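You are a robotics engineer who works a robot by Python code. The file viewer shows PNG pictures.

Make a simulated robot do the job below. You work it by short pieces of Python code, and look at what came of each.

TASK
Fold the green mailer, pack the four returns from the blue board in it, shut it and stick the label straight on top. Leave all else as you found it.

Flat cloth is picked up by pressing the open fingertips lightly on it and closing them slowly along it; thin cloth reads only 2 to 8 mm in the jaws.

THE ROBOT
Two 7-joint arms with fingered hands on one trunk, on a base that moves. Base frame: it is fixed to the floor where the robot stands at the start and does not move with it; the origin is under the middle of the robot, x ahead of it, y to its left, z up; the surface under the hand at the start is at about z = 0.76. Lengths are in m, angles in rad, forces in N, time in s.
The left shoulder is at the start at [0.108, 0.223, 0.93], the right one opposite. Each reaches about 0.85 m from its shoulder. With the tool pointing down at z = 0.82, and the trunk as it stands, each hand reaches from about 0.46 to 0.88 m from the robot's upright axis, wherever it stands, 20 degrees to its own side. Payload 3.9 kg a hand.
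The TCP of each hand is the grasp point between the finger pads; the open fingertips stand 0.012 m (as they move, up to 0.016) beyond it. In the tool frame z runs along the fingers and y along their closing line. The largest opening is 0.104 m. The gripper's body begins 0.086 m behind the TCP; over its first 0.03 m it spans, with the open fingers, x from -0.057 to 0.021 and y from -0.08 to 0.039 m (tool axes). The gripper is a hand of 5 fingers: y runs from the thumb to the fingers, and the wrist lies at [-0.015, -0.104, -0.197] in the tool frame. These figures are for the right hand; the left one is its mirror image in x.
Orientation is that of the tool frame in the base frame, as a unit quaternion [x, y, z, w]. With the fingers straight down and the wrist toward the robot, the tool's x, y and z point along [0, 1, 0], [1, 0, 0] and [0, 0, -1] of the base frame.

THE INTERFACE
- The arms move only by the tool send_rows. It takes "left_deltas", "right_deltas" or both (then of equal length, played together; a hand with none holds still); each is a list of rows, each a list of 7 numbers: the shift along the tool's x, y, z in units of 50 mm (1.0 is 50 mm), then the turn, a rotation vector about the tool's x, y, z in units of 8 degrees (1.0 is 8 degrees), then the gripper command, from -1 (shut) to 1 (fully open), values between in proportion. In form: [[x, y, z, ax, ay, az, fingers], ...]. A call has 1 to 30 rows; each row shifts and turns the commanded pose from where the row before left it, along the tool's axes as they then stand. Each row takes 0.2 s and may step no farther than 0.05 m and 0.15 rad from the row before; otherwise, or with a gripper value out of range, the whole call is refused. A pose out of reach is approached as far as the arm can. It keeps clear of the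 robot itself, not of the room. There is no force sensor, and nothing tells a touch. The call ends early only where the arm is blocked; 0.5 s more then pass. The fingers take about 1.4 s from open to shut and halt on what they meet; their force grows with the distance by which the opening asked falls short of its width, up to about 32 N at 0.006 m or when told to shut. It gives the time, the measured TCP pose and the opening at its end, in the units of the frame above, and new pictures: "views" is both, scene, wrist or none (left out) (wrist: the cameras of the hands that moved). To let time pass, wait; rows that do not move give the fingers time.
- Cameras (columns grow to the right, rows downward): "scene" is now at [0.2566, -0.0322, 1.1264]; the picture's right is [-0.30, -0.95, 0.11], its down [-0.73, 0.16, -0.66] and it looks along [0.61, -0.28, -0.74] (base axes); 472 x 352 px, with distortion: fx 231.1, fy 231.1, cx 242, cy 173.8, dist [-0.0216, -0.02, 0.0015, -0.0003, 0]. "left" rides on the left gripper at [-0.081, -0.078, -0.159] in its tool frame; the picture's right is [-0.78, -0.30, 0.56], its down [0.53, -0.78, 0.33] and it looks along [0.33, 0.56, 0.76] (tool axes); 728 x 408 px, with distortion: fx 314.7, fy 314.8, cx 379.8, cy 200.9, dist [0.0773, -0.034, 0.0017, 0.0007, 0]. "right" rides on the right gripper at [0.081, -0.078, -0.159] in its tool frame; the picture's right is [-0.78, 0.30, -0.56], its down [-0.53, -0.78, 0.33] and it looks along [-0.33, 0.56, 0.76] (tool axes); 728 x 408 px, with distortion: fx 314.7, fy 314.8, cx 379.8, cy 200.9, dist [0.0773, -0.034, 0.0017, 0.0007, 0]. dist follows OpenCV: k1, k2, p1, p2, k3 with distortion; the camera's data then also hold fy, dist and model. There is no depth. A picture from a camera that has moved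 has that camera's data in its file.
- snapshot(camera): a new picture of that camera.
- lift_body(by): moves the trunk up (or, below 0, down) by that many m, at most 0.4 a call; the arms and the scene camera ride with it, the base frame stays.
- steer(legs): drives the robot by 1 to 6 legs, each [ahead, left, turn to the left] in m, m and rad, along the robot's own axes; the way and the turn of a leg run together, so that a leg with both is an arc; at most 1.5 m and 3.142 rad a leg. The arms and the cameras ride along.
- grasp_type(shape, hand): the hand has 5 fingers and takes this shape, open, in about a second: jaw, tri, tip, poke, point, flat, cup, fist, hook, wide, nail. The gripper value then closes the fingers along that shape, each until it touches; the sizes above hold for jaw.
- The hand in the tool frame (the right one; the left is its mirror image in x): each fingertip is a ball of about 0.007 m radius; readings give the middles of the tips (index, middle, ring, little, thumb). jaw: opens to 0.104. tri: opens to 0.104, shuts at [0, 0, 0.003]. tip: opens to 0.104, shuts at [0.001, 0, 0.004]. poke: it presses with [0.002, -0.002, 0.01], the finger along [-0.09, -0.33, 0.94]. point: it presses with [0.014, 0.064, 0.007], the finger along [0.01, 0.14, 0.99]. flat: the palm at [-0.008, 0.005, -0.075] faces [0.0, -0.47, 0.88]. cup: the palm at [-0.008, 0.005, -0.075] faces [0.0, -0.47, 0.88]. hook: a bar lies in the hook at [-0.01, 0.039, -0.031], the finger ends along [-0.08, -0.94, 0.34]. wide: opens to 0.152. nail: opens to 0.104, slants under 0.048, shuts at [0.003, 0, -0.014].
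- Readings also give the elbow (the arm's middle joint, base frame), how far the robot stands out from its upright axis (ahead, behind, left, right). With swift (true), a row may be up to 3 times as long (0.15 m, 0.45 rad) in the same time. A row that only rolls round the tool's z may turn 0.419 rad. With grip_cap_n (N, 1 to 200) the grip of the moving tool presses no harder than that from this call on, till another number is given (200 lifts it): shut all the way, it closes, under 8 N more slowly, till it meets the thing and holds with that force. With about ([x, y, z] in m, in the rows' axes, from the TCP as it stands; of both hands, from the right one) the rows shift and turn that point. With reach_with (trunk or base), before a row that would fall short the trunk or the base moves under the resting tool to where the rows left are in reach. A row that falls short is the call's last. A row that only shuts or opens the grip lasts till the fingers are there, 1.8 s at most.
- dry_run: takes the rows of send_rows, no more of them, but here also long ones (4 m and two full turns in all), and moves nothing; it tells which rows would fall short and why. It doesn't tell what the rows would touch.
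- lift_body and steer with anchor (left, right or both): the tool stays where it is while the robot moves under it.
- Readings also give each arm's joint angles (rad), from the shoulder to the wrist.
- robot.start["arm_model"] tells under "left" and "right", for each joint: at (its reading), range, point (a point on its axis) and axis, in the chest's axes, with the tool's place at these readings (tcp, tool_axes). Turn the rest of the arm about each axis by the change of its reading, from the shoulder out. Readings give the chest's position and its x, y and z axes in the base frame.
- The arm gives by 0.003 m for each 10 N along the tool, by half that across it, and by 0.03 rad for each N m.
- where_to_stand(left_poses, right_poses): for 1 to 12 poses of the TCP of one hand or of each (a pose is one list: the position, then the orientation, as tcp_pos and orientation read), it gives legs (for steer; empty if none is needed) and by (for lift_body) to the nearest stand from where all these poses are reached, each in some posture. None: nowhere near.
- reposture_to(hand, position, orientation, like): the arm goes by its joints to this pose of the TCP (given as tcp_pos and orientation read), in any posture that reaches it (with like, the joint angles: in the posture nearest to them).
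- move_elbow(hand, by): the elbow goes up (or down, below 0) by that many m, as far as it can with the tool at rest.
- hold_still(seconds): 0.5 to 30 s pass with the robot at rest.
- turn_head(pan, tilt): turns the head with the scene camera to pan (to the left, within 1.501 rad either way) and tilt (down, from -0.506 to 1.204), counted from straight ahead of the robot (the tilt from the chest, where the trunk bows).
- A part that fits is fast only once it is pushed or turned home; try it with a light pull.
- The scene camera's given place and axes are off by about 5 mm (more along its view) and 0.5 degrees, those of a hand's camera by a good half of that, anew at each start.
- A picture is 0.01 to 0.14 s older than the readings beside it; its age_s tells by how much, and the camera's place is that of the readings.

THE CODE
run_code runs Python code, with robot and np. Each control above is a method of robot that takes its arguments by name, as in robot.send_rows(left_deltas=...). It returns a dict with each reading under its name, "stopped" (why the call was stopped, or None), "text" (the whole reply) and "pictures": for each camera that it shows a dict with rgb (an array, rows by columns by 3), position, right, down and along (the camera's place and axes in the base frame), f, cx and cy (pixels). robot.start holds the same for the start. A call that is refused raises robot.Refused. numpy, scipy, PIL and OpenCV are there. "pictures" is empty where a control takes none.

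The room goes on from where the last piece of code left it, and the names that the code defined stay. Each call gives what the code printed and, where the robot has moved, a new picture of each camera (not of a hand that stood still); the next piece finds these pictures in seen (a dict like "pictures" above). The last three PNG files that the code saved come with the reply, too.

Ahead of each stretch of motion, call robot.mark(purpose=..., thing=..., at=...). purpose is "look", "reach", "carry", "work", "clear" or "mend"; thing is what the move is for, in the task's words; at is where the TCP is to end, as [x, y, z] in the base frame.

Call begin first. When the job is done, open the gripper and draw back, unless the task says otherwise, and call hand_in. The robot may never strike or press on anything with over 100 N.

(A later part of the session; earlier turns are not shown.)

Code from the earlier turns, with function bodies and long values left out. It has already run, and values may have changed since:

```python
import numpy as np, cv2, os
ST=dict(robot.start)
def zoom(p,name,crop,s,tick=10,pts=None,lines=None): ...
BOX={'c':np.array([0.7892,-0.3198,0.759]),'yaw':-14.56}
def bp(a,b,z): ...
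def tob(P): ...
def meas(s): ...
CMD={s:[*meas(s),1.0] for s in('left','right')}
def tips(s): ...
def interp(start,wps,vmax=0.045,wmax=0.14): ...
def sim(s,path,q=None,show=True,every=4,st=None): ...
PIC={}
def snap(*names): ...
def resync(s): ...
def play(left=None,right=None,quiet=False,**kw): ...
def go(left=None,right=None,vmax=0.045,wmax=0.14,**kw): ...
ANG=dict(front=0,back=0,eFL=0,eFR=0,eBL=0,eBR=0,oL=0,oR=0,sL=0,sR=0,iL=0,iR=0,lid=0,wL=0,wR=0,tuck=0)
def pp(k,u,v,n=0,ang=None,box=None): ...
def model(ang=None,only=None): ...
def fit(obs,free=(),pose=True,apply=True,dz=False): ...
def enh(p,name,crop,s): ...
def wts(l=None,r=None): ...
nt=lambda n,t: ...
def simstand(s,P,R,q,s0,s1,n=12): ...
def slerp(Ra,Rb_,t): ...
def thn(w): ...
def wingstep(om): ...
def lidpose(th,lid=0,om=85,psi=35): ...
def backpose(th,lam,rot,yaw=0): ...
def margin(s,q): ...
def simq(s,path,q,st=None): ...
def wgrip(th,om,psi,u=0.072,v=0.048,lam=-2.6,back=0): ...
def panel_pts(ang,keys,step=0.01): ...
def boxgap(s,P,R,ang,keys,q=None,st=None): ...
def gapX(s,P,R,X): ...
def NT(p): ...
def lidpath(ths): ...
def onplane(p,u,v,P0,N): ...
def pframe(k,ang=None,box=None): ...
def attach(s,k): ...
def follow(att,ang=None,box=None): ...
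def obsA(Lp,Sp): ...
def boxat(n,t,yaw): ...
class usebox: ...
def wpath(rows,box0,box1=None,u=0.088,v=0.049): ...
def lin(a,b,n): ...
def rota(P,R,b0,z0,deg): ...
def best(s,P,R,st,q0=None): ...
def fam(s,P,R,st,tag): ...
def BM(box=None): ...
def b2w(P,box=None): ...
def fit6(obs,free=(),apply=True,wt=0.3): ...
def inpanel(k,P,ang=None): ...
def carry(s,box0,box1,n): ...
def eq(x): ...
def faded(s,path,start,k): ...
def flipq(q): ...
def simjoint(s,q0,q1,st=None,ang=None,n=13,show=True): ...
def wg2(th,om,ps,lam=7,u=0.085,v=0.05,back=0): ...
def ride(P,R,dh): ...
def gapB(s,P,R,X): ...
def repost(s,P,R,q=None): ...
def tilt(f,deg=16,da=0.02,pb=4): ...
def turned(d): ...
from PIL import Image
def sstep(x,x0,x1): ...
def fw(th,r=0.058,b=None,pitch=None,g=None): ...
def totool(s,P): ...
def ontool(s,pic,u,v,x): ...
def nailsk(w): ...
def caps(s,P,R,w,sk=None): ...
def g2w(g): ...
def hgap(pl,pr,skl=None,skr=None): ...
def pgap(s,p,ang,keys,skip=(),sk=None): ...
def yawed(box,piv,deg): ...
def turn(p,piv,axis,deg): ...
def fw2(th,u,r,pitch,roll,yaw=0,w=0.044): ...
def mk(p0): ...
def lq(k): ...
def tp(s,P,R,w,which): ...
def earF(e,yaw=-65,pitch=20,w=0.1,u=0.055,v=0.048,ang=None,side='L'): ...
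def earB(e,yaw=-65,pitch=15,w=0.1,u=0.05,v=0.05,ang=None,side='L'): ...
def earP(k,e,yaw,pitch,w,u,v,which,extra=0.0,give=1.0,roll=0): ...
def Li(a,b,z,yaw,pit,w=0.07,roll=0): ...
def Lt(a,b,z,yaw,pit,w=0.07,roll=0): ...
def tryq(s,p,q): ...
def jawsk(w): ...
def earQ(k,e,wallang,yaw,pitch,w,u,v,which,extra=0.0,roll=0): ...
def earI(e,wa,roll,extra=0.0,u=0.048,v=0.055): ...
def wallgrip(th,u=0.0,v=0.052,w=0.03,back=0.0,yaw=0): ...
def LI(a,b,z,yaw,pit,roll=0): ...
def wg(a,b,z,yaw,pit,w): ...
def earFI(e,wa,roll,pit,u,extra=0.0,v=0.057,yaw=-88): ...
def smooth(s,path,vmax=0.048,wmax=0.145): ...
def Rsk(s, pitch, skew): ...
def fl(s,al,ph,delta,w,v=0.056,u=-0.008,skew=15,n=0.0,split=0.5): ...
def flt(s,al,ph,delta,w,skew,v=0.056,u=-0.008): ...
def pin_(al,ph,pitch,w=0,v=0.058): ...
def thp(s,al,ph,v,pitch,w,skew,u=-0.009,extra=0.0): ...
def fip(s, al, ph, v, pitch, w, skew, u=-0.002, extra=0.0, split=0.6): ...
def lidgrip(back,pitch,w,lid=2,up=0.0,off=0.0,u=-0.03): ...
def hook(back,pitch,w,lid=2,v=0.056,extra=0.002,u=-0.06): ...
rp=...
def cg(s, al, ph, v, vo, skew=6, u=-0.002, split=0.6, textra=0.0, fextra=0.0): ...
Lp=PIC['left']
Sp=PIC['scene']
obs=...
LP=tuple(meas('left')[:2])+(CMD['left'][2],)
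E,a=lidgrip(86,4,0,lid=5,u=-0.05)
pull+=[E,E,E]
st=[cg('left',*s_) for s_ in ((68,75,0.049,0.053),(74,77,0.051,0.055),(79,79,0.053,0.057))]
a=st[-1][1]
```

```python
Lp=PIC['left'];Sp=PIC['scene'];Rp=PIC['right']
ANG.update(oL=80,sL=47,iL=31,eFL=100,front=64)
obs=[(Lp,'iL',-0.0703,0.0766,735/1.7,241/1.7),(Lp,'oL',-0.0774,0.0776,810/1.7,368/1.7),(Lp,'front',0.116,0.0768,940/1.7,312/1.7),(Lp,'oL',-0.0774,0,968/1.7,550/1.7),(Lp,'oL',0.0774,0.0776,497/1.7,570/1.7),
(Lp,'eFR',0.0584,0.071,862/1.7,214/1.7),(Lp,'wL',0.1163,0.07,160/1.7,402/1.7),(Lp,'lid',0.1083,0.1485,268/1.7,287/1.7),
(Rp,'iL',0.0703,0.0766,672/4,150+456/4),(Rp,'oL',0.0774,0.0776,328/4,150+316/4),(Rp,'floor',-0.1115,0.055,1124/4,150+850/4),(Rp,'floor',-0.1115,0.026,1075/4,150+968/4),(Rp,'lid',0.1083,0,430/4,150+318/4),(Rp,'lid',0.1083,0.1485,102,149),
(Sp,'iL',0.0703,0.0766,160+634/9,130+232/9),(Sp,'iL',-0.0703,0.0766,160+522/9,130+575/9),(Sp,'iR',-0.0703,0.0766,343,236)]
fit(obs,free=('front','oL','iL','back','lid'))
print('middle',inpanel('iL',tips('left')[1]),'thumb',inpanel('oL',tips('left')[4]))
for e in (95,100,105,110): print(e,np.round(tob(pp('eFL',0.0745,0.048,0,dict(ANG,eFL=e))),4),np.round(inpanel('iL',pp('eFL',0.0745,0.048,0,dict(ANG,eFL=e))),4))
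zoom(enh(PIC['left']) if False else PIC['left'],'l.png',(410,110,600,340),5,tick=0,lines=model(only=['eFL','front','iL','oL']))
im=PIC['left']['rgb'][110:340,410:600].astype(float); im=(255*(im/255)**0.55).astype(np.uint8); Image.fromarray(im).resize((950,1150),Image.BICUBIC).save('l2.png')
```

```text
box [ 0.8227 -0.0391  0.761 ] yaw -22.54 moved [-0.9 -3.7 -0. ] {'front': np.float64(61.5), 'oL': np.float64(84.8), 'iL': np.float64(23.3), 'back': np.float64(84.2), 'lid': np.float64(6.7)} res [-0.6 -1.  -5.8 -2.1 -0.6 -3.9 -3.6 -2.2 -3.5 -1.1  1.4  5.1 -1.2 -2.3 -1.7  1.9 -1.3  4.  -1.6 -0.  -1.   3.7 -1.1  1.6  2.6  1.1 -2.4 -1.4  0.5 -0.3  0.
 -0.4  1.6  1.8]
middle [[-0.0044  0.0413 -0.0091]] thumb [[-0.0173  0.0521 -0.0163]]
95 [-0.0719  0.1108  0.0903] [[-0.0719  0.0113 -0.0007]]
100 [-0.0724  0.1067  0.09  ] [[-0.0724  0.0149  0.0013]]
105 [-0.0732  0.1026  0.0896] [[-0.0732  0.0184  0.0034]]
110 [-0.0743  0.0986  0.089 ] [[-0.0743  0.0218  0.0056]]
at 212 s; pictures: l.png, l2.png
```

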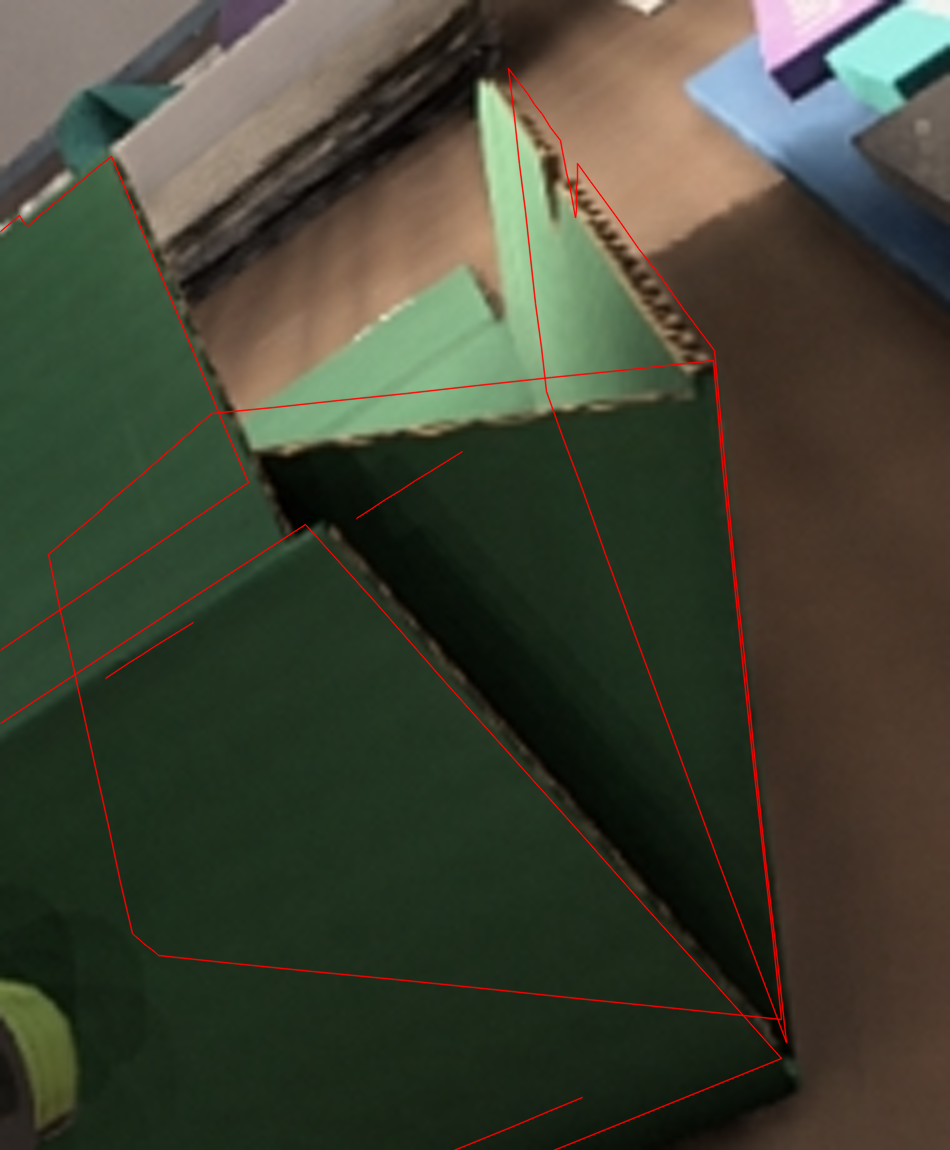

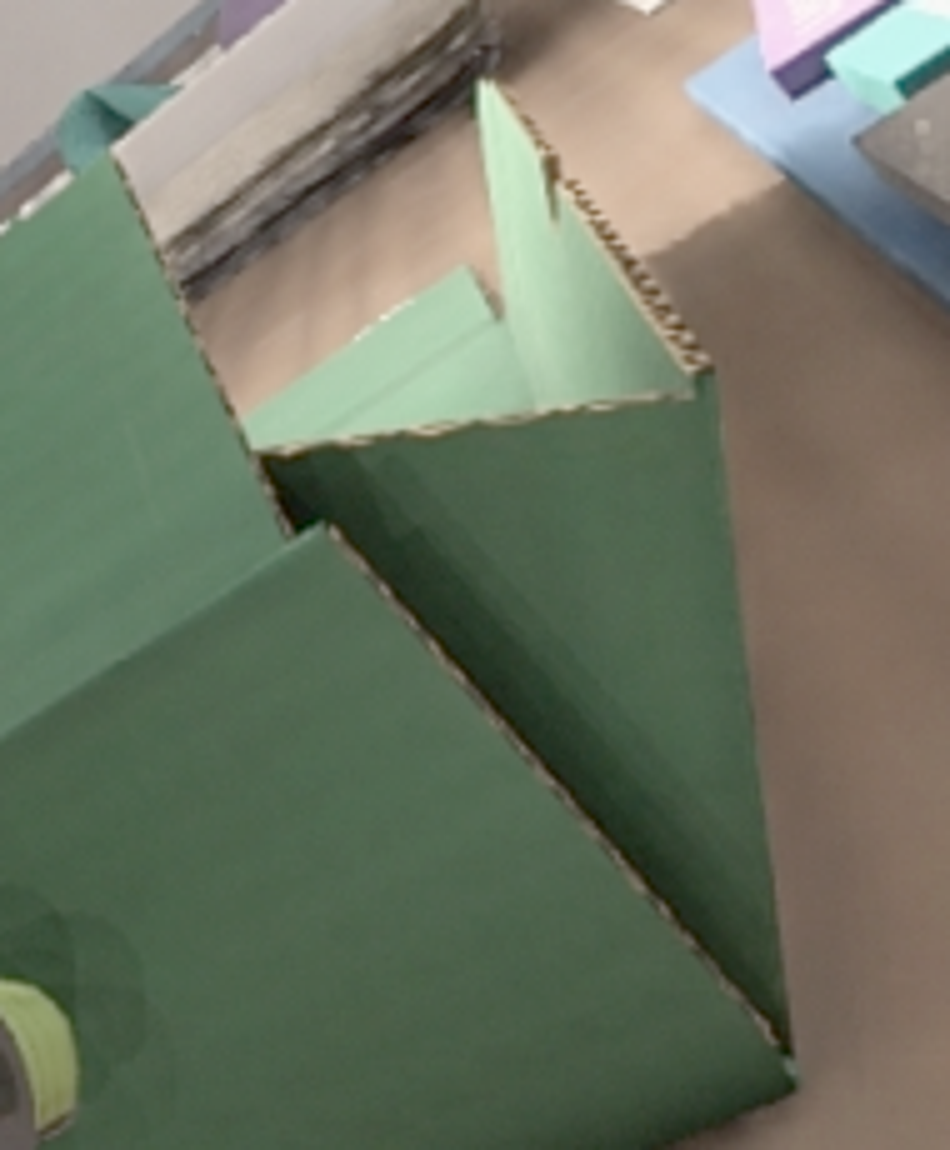

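```python
BOX.update(c=np.array([0.8235,-0.038,0.761]),yaw=-21.9); ANG.update(front=63,back=86,lid=5)
st=[cg('left',*s_) for s_ in ((86,75,0.046,0.056),(90,77,0.049,0.058))]
print(np.round(tob(CMD['left'][0]),3))
for c in st: print(np.round(tob(c[0][0]),3),c[2:],pgap('left',c[0],c[1],['wL','lid'],sk=jawsk))
r=play(left=smooth('left',[c[0] for c in st]),views='both'); snap('right')
a=dict(st[-1][1],eFL=115)
zoom(PIC['scene'],'s.png',(160,130,280,240),9,tick=0,lines=model(a))
def bright(p,name,crop,s,g=0.55,lines=None):
    q=dict(p); q['rgb']=(255*(p['rgb']/255.)**g).astype(np.uint8); zoom(q,name,crop,s,tick=20,lines=lines)
bright(PIC['left'],'l.png',(380,90,620,350),4.5,lines=model(a,only=['eFL','front','iL','oL']))
bright(PIC['right'],'r.png',(0,150,300,408),4,g=0.7)
```

```text
[-0.015  0.114  0.086]
[-0.013  0.106  0.085] (np.float64(45.6), np.float64(0.0589)) {'wL': (0.032, 'p'), 'lid': (0.047, 'l')}
[-0.013  0.098  0.084] (np.float64(38.1), np.float64(0.06)) {'wL': (0.035, 'p'), 'lid': (0.047, 'l')}
t 212.6 stopped None
left tcp(box) [-0.0135  0.0984  0.0831] off mm(a,b,z) [-0.1 -0.  -1. ] rot [-0.009 -0.005  0.007] w 0.0604
    q [0.468, 0.969, -0.321, 1.449, -0.846, 1.25, 1.604] clear [0.643 0.363 0.712 0.149]
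at 213 s; pictures: scene, left, s.png, l.png, r.png
```

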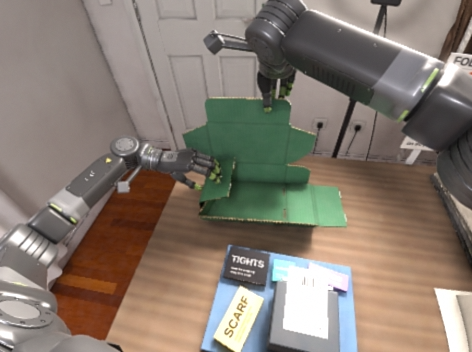

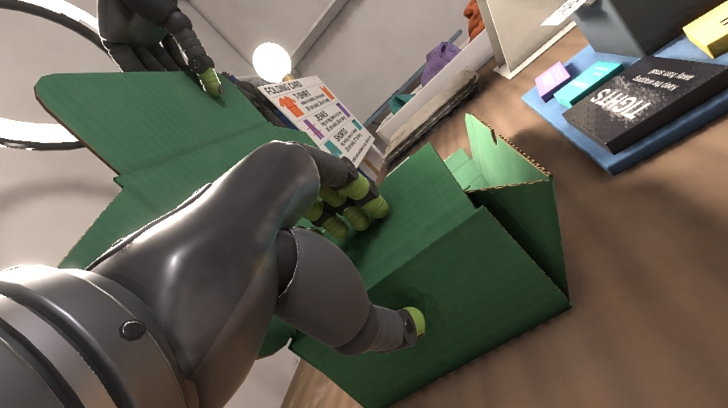

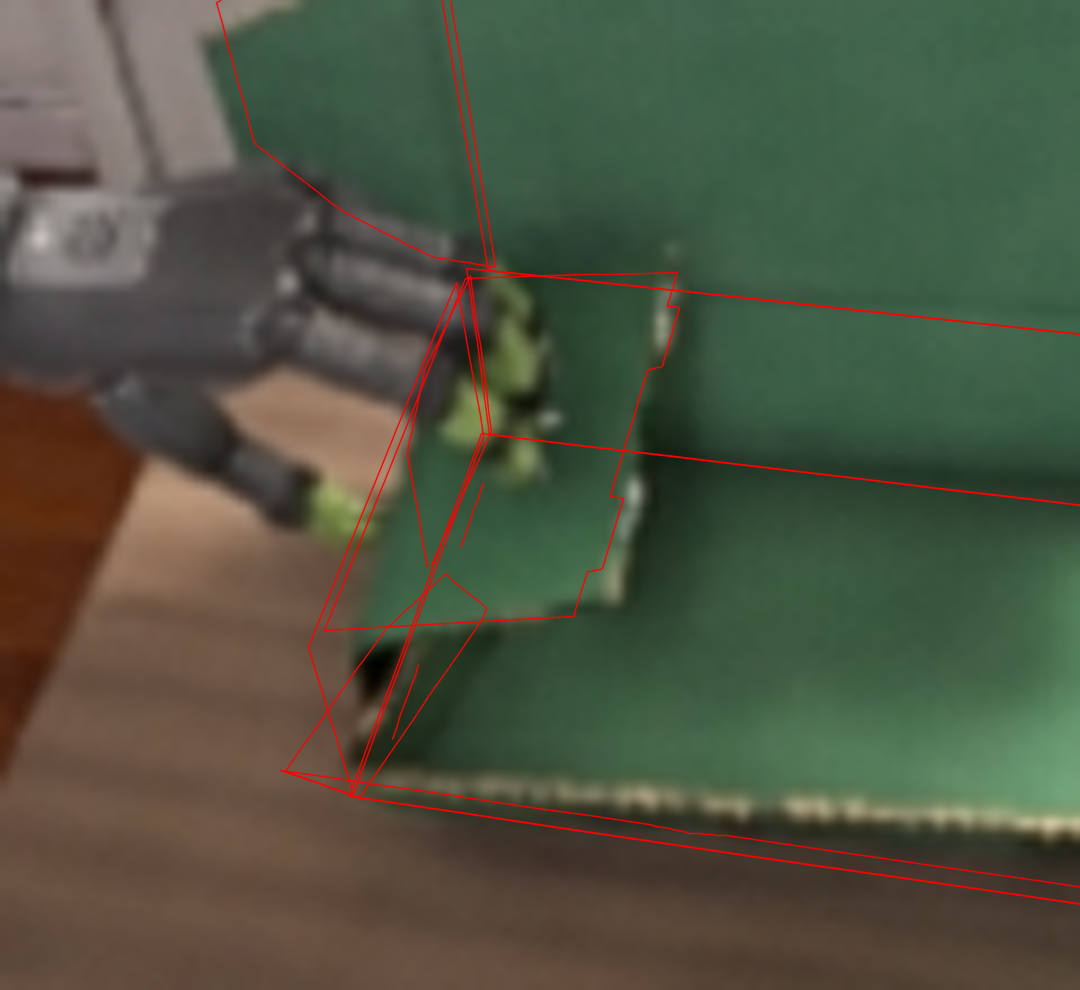

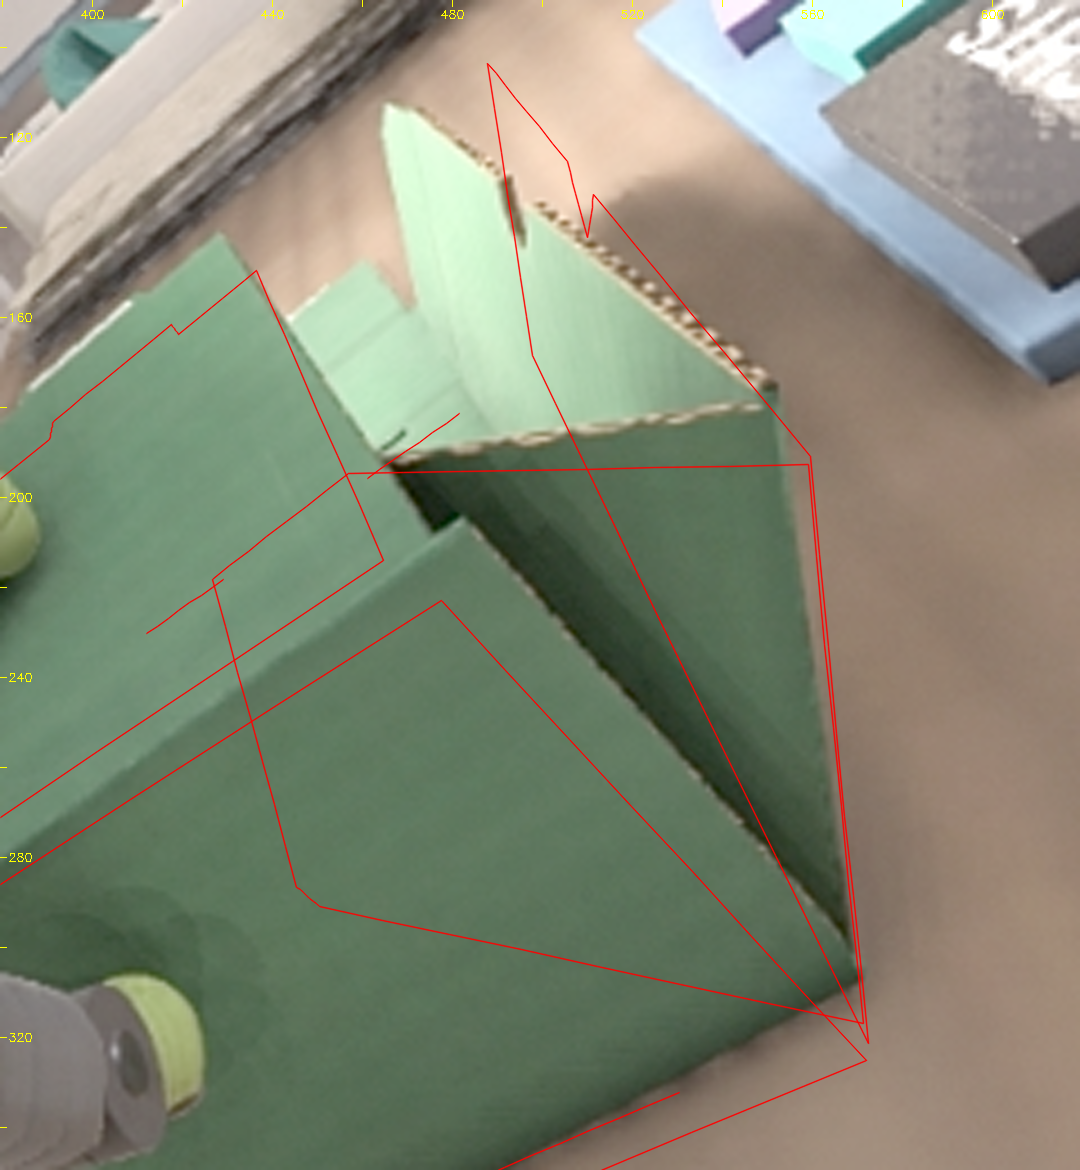

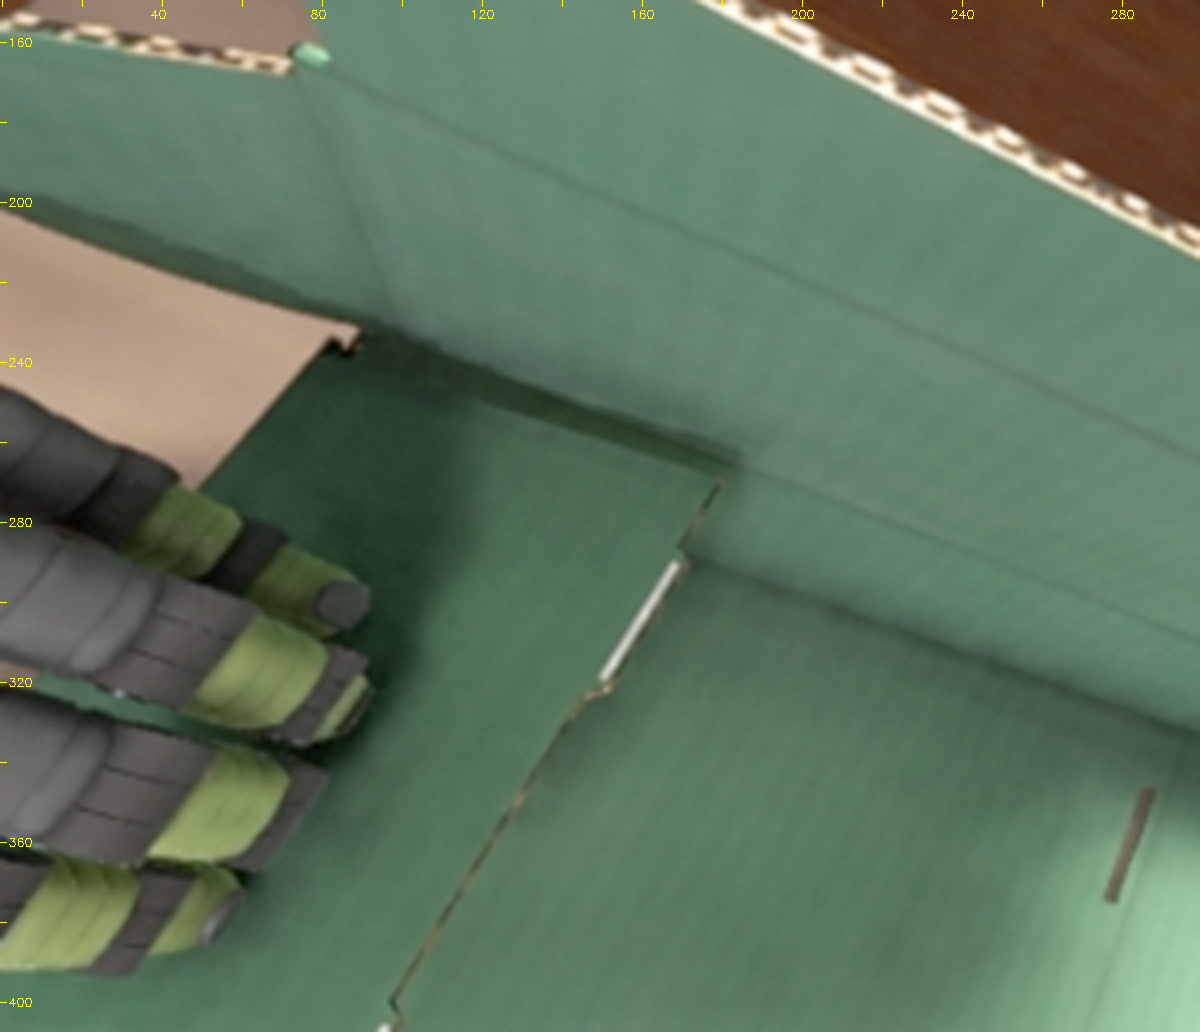

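```python
Lp=PIC['left'];Sp=PIC['scene'];Rp=PIC['right']
ANG.update(oL=84,sL=44,iL=29,eFL=100,front=63); BOX.update(yaw=-17.)
obs=[(Lp,'iL',-0.0703,0.0766,428.5,142),(Lp,'oL',-0.0774,0.0776,482,205.5),(Lp,'front',0.116,0.0768,551,175),(Lp,'oL',-0.0774,0,570,305),(Lp,'iR',-0.0703,0.0766,460,148),
(Lp,'eFR',0.0584,0.071,465.5,113),(Lp,'lid',0.1083,0.1485,116,178),
(Rp,'iL',0.0703,0.0766,181,269),(Rp,'oL',0.0774,0.0776,83,235),(Rp,'floor',-0.1115,0.055,286.5,347),(Rp,'floor',-0.1115,0.026,277,375),(Rp,'lid',0.1083,0,99,230),(Rp,'lid',0.1083,0.1485,75,163),
(Sp,'iL',0.0703,0.0766,160+673/9,130+250/9),(Sp,'iL',-0.0703,0.0766,160+617/9,130+603/9),(Sp,'iR',-0.0703,0.0766,347,226),(Sp,'iR',0.0703,0.0766,339,187)]
fit(obs,free=('front','oL','iL','back','lid'))
print('middle',inpanel('iL',tips('left')[1]),'thumb',inpanel('oL',tips('left')[4]))
print(ST['right_grip_width'],[np.round(inpanel('tuck',t)[0],4) for t in tips('right')])
print('ceiling over back ear', [ (b_,np.round(inpanel('iL',bp(0.04,b_,0.08))[0],4)) for b_ in (0.113,)])
zoom(PIC['scene'],'s.png',(160,80,360,250),6,tick=0,lines=model())
```

```text
box [ 0.8271 -0.0467  0.761 ] yaw -16.96 moved [ 6.  -7.3 -0. ] {'front': np.float64(63.9), 'oL': np.float64(90.0), 'iL': np.float64(28.6), 'back': np.float64(84.9), 'lid': np.float64(10.2)} res [-0.7  0.3 -2.1  0.5 -0.1 -1.3 -1.7 -1.9  1.3 -0.7  0.9  5.7 -5.2 -0.6 -1.3  2.6  0.2  0.4  0.4  2.6  0.4  1.   4.2  2.1 -2.2  0.6 -0.2 -0.2 -0.7 -1.   0.5
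  0.9 -1.   0.2]
middle [[-0.0031  0.0425 -0.0068]] thumb [[-0.0082  0.0538 -0.0178]]
0.0105 [array([-0.044 ,  0.0473, -0.0291]), array([-0.0565,  0.0452, -0.0068]), array([-0.0772,  0.0505, -0.0123]), array([-0.0936,  0.0628, -0.0356]), array([-0.048 ,  0.0486,  0.0069])]
ceiling over back ear [(0.113, array([ 0.04  , -0.0012,  0.0049]))]
at 213 s; pictures: s.png
```

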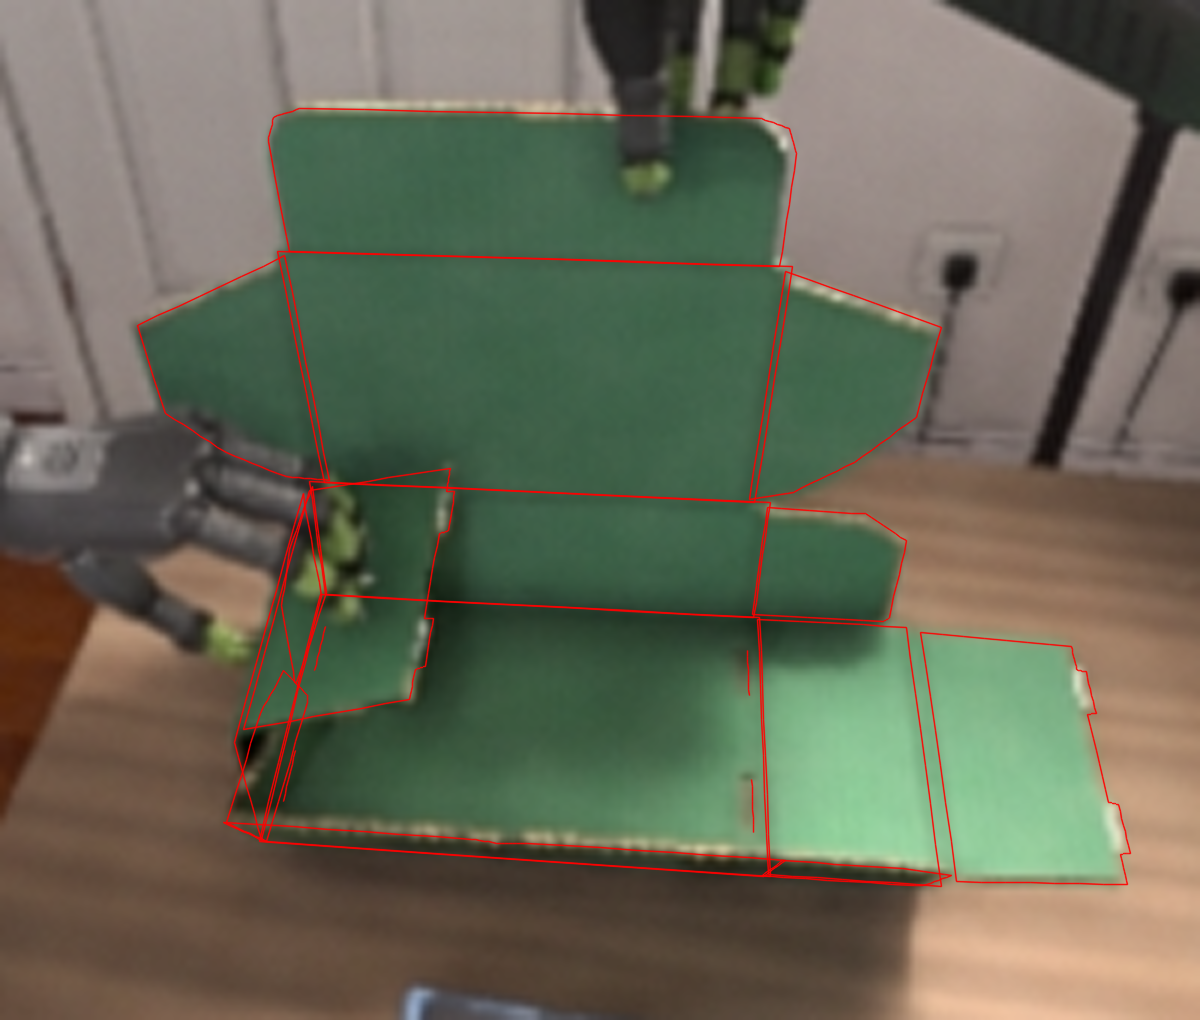

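```python
import time, inspect
for c in ['scene','left','right']:
    snap(c)
print(PIC.keys())
from PIL import Image
for c in ['scene','left','right']:
    im=Image.fromarray(PIC[c]['rgb']); im=im.resize((im.width*2,im.height*2),Image.LANCZOS); im.save(f'/tmp/c_{c}.png')
print(BOX, ANG)
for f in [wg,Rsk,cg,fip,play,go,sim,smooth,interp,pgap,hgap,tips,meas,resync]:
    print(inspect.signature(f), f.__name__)
```

```text
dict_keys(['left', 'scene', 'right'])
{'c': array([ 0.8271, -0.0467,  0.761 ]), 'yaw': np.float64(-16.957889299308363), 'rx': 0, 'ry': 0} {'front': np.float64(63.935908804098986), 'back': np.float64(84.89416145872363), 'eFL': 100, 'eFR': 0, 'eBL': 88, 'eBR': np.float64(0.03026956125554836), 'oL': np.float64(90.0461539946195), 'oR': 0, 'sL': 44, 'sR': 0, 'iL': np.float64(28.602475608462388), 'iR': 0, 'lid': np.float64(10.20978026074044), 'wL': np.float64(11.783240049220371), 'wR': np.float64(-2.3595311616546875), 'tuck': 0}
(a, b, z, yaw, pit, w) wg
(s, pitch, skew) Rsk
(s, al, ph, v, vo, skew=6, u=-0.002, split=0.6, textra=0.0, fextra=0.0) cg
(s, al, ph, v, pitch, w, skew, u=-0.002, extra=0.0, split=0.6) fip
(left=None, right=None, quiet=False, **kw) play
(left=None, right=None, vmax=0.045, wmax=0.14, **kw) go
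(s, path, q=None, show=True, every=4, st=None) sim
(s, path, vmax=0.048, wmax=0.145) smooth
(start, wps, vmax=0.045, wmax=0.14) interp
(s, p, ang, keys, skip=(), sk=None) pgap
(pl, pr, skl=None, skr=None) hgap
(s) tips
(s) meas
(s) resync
at 213 s; pictures: c_scene.png, c_left.png, c_right.png
```

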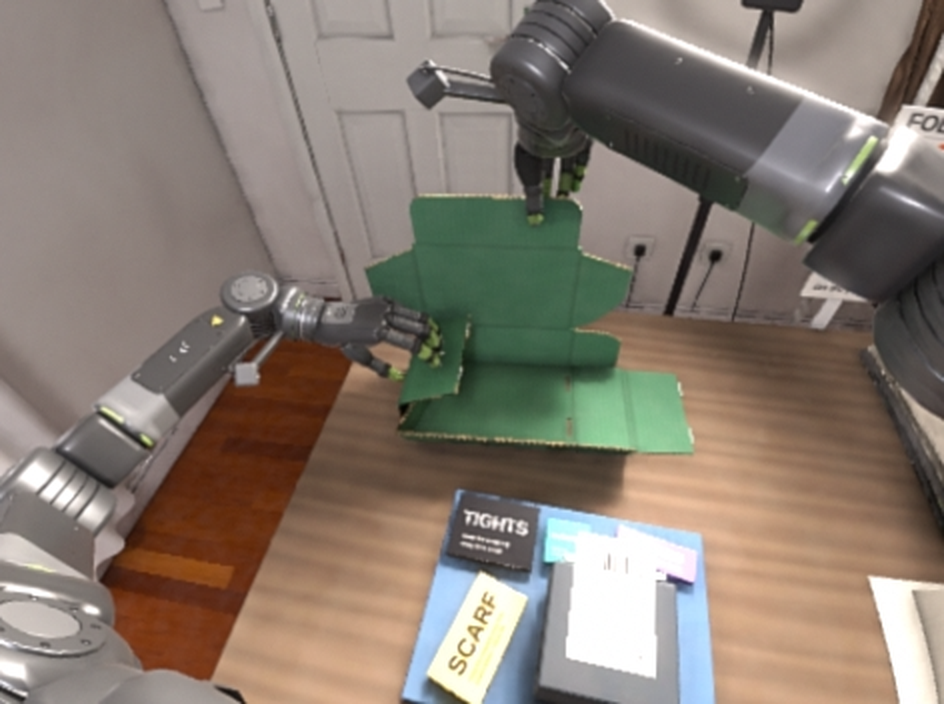

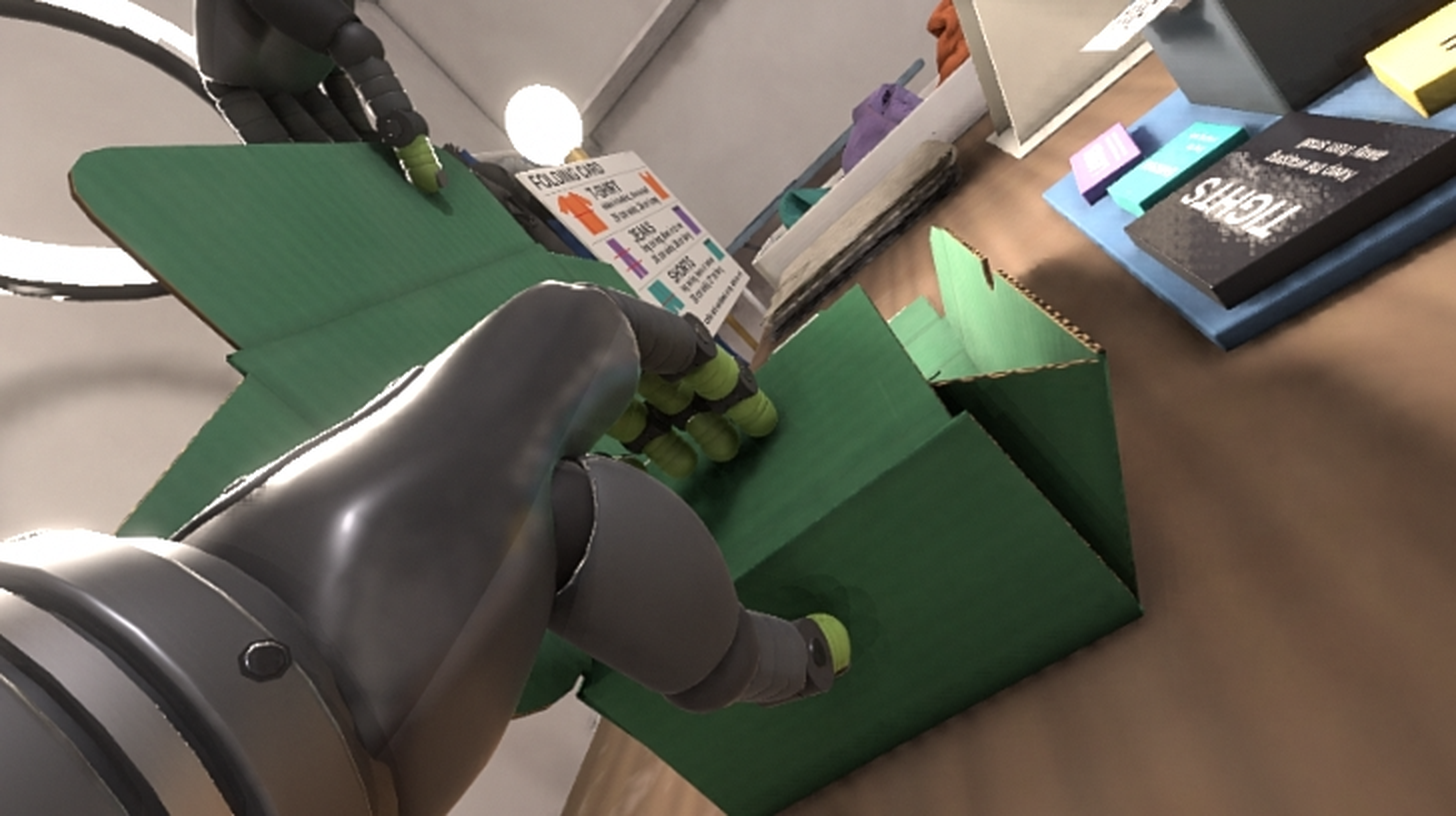

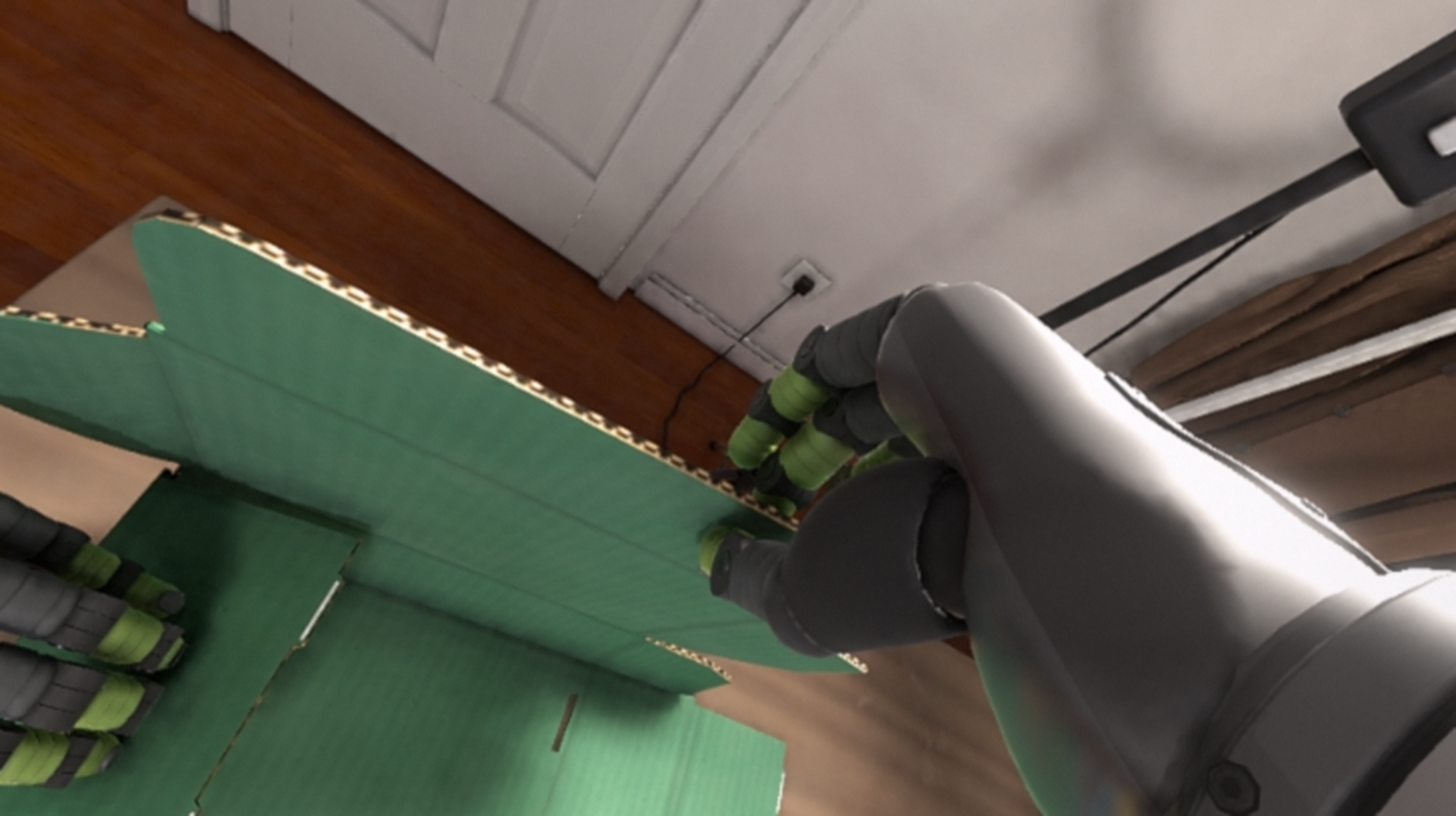

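```python
import dis
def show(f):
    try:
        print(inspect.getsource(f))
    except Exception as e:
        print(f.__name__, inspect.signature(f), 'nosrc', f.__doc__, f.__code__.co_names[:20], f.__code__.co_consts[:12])
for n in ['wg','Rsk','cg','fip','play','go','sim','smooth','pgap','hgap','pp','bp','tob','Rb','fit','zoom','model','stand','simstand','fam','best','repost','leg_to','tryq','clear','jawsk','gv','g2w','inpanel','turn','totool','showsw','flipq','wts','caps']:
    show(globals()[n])
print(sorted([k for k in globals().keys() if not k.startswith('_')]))
```

```text
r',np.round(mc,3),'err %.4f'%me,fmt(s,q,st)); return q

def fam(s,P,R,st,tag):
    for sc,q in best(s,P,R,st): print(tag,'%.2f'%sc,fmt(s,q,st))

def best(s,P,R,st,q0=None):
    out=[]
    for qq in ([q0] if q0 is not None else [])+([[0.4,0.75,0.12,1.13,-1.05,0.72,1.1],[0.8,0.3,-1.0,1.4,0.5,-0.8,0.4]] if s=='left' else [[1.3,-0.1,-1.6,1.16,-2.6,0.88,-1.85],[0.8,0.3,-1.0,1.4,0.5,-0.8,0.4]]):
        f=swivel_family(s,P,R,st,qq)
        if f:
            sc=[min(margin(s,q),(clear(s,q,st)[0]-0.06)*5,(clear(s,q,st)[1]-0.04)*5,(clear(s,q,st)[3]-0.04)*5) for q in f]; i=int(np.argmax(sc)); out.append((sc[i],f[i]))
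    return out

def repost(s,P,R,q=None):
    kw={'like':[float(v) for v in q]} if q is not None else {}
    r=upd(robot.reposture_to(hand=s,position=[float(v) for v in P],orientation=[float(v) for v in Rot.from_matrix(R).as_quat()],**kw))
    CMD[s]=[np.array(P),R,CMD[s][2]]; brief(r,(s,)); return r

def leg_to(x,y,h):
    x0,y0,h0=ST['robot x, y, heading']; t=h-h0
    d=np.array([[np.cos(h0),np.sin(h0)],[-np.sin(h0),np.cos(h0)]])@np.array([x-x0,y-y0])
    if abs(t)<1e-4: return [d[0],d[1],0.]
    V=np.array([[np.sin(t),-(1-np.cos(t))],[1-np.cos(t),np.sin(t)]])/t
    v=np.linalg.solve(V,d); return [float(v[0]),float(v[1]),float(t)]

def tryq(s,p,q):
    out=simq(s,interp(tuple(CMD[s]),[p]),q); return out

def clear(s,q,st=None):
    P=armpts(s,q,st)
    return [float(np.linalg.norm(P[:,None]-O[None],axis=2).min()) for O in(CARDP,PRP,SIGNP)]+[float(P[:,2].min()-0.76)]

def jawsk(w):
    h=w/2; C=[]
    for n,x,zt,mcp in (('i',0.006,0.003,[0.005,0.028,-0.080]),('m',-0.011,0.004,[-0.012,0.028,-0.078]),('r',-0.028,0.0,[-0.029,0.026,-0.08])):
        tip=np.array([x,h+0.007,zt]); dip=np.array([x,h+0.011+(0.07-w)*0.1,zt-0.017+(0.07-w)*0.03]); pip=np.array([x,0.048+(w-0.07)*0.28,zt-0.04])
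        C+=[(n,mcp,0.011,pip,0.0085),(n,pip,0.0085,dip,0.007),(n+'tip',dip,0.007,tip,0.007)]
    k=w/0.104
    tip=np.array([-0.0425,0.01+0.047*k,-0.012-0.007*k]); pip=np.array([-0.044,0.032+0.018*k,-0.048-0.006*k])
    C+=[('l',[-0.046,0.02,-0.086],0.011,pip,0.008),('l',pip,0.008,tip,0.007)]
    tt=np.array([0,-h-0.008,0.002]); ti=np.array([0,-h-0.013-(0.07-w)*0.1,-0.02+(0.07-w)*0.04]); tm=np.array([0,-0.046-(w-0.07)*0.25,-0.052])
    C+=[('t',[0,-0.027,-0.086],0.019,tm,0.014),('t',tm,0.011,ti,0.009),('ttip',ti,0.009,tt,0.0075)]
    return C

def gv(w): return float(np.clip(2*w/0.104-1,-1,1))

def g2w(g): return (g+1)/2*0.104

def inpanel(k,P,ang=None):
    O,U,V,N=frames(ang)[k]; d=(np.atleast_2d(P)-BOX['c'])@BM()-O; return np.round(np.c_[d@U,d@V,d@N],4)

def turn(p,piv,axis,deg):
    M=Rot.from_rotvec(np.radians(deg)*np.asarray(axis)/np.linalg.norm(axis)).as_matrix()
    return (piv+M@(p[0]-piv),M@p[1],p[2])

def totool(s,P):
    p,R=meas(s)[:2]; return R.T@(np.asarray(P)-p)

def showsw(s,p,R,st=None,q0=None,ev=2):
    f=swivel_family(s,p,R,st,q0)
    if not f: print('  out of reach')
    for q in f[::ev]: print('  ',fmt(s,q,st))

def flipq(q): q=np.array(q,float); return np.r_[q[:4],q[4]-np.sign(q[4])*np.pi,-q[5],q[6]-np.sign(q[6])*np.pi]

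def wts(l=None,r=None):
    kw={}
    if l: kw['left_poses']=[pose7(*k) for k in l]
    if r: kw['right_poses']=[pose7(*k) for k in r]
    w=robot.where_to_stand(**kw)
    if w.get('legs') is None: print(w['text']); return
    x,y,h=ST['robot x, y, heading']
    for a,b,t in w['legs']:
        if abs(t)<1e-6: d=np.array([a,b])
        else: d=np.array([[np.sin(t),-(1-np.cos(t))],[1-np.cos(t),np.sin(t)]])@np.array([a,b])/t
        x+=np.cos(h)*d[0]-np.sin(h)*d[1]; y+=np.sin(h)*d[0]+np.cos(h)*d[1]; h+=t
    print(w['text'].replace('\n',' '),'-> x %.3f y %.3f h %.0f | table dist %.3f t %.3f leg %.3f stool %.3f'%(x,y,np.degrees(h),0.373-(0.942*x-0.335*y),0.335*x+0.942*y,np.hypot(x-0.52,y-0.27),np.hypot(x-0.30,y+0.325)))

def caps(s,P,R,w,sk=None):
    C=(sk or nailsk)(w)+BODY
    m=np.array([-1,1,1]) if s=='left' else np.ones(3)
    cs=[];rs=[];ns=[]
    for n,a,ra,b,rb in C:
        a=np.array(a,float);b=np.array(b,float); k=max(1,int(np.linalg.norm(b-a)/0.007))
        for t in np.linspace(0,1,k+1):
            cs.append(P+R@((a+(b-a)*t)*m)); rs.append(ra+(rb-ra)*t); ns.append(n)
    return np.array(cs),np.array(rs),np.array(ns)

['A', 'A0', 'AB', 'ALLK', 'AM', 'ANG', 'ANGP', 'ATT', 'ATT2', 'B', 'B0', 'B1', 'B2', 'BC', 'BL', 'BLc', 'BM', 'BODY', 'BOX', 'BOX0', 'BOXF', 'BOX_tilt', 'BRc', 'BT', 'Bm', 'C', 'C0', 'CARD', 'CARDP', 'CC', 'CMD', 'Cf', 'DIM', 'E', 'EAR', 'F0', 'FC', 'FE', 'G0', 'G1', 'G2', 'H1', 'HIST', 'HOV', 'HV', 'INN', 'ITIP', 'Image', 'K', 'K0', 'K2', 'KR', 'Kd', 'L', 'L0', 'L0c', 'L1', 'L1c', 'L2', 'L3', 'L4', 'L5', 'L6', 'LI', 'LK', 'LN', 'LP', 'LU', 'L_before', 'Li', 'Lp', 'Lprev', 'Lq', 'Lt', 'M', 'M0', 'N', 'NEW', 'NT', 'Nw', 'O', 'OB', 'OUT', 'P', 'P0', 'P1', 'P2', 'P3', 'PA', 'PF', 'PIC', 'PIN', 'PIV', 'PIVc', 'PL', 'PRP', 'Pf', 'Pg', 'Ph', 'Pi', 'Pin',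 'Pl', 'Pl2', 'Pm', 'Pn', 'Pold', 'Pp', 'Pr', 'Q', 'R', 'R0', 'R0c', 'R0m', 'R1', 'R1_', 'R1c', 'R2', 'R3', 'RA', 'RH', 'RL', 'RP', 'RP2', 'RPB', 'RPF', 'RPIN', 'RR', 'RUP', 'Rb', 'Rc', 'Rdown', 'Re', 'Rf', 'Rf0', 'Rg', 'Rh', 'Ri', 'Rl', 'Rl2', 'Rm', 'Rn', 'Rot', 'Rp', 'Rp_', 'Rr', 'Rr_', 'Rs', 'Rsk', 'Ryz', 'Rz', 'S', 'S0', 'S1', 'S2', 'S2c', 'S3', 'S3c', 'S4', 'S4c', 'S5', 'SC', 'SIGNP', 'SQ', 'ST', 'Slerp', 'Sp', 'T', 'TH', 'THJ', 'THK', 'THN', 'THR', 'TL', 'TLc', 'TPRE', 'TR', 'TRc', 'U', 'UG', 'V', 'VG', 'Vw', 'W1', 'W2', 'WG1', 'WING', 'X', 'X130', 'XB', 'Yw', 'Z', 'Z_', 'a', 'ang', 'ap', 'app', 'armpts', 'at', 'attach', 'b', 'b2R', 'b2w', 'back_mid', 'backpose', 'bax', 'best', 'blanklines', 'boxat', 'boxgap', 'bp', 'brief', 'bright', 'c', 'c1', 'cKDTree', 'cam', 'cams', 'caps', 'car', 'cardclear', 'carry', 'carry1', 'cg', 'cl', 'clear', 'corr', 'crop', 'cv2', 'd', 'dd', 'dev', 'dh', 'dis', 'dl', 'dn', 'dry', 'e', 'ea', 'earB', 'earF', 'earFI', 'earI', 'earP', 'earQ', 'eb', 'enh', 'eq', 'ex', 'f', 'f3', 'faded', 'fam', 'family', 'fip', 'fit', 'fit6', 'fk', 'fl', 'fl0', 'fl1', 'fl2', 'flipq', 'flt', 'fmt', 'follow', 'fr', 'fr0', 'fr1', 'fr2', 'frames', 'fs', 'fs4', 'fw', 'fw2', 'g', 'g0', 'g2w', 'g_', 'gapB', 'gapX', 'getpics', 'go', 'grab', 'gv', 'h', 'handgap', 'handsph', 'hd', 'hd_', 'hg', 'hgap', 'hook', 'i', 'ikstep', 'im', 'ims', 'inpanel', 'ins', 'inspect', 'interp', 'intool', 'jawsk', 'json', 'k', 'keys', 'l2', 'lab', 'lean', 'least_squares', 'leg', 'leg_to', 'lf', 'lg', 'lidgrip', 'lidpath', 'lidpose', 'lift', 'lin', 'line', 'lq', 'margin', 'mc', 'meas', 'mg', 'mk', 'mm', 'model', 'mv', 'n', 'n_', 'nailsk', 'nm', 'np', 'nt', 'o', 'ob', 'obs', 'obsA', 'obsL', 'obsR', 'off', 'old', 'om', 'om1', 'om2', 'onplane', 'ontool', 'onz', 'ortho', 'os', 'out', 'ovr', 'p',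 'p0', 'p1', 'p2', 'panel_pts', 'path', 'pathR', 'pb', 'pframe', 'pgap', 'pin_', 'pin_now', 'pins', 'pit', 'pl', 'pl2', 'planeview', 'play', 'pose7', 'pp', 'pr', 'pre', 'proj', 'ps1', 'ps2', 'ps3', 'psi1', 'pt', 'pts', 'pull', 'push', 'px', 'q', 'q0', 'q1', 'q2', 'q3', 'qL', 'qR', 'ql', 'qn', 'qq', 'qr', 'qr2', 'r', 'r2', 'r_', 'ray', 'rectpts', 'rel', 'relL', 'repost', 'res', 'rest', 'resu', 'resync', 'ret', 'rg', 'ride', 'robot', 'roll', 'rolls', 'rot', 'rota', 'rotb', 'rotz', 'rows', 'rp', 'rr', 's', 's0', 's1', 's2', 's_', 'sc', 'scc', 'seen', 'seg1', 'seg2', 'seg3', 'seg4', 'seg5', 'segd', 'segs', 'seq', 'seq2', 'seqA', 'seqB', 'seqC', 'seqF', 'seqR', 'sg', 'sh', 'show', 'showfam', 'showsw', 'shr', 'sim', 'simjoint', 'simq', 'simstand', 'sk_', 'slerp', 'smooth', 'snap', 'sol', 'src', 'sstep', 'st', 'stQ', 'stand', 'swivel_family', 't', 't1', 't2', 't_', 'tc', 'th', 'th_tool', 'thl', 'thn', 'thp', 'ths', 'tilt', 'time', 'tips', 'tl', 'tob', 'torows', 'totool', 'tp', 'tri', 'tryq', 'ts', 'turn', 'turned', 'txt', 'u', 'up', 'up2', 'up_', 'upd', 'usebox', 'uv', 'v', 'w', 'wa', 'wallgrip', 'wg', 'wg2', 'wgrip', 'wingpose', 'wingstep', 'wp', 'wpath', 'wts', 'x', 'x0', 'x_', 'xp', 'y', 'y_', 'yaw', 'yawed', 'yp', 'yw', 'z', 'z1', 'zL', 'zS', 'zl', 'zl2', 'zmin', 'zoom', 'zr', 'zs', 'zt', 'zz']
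at 213 s; pictures: none, as the robot has not moved
```

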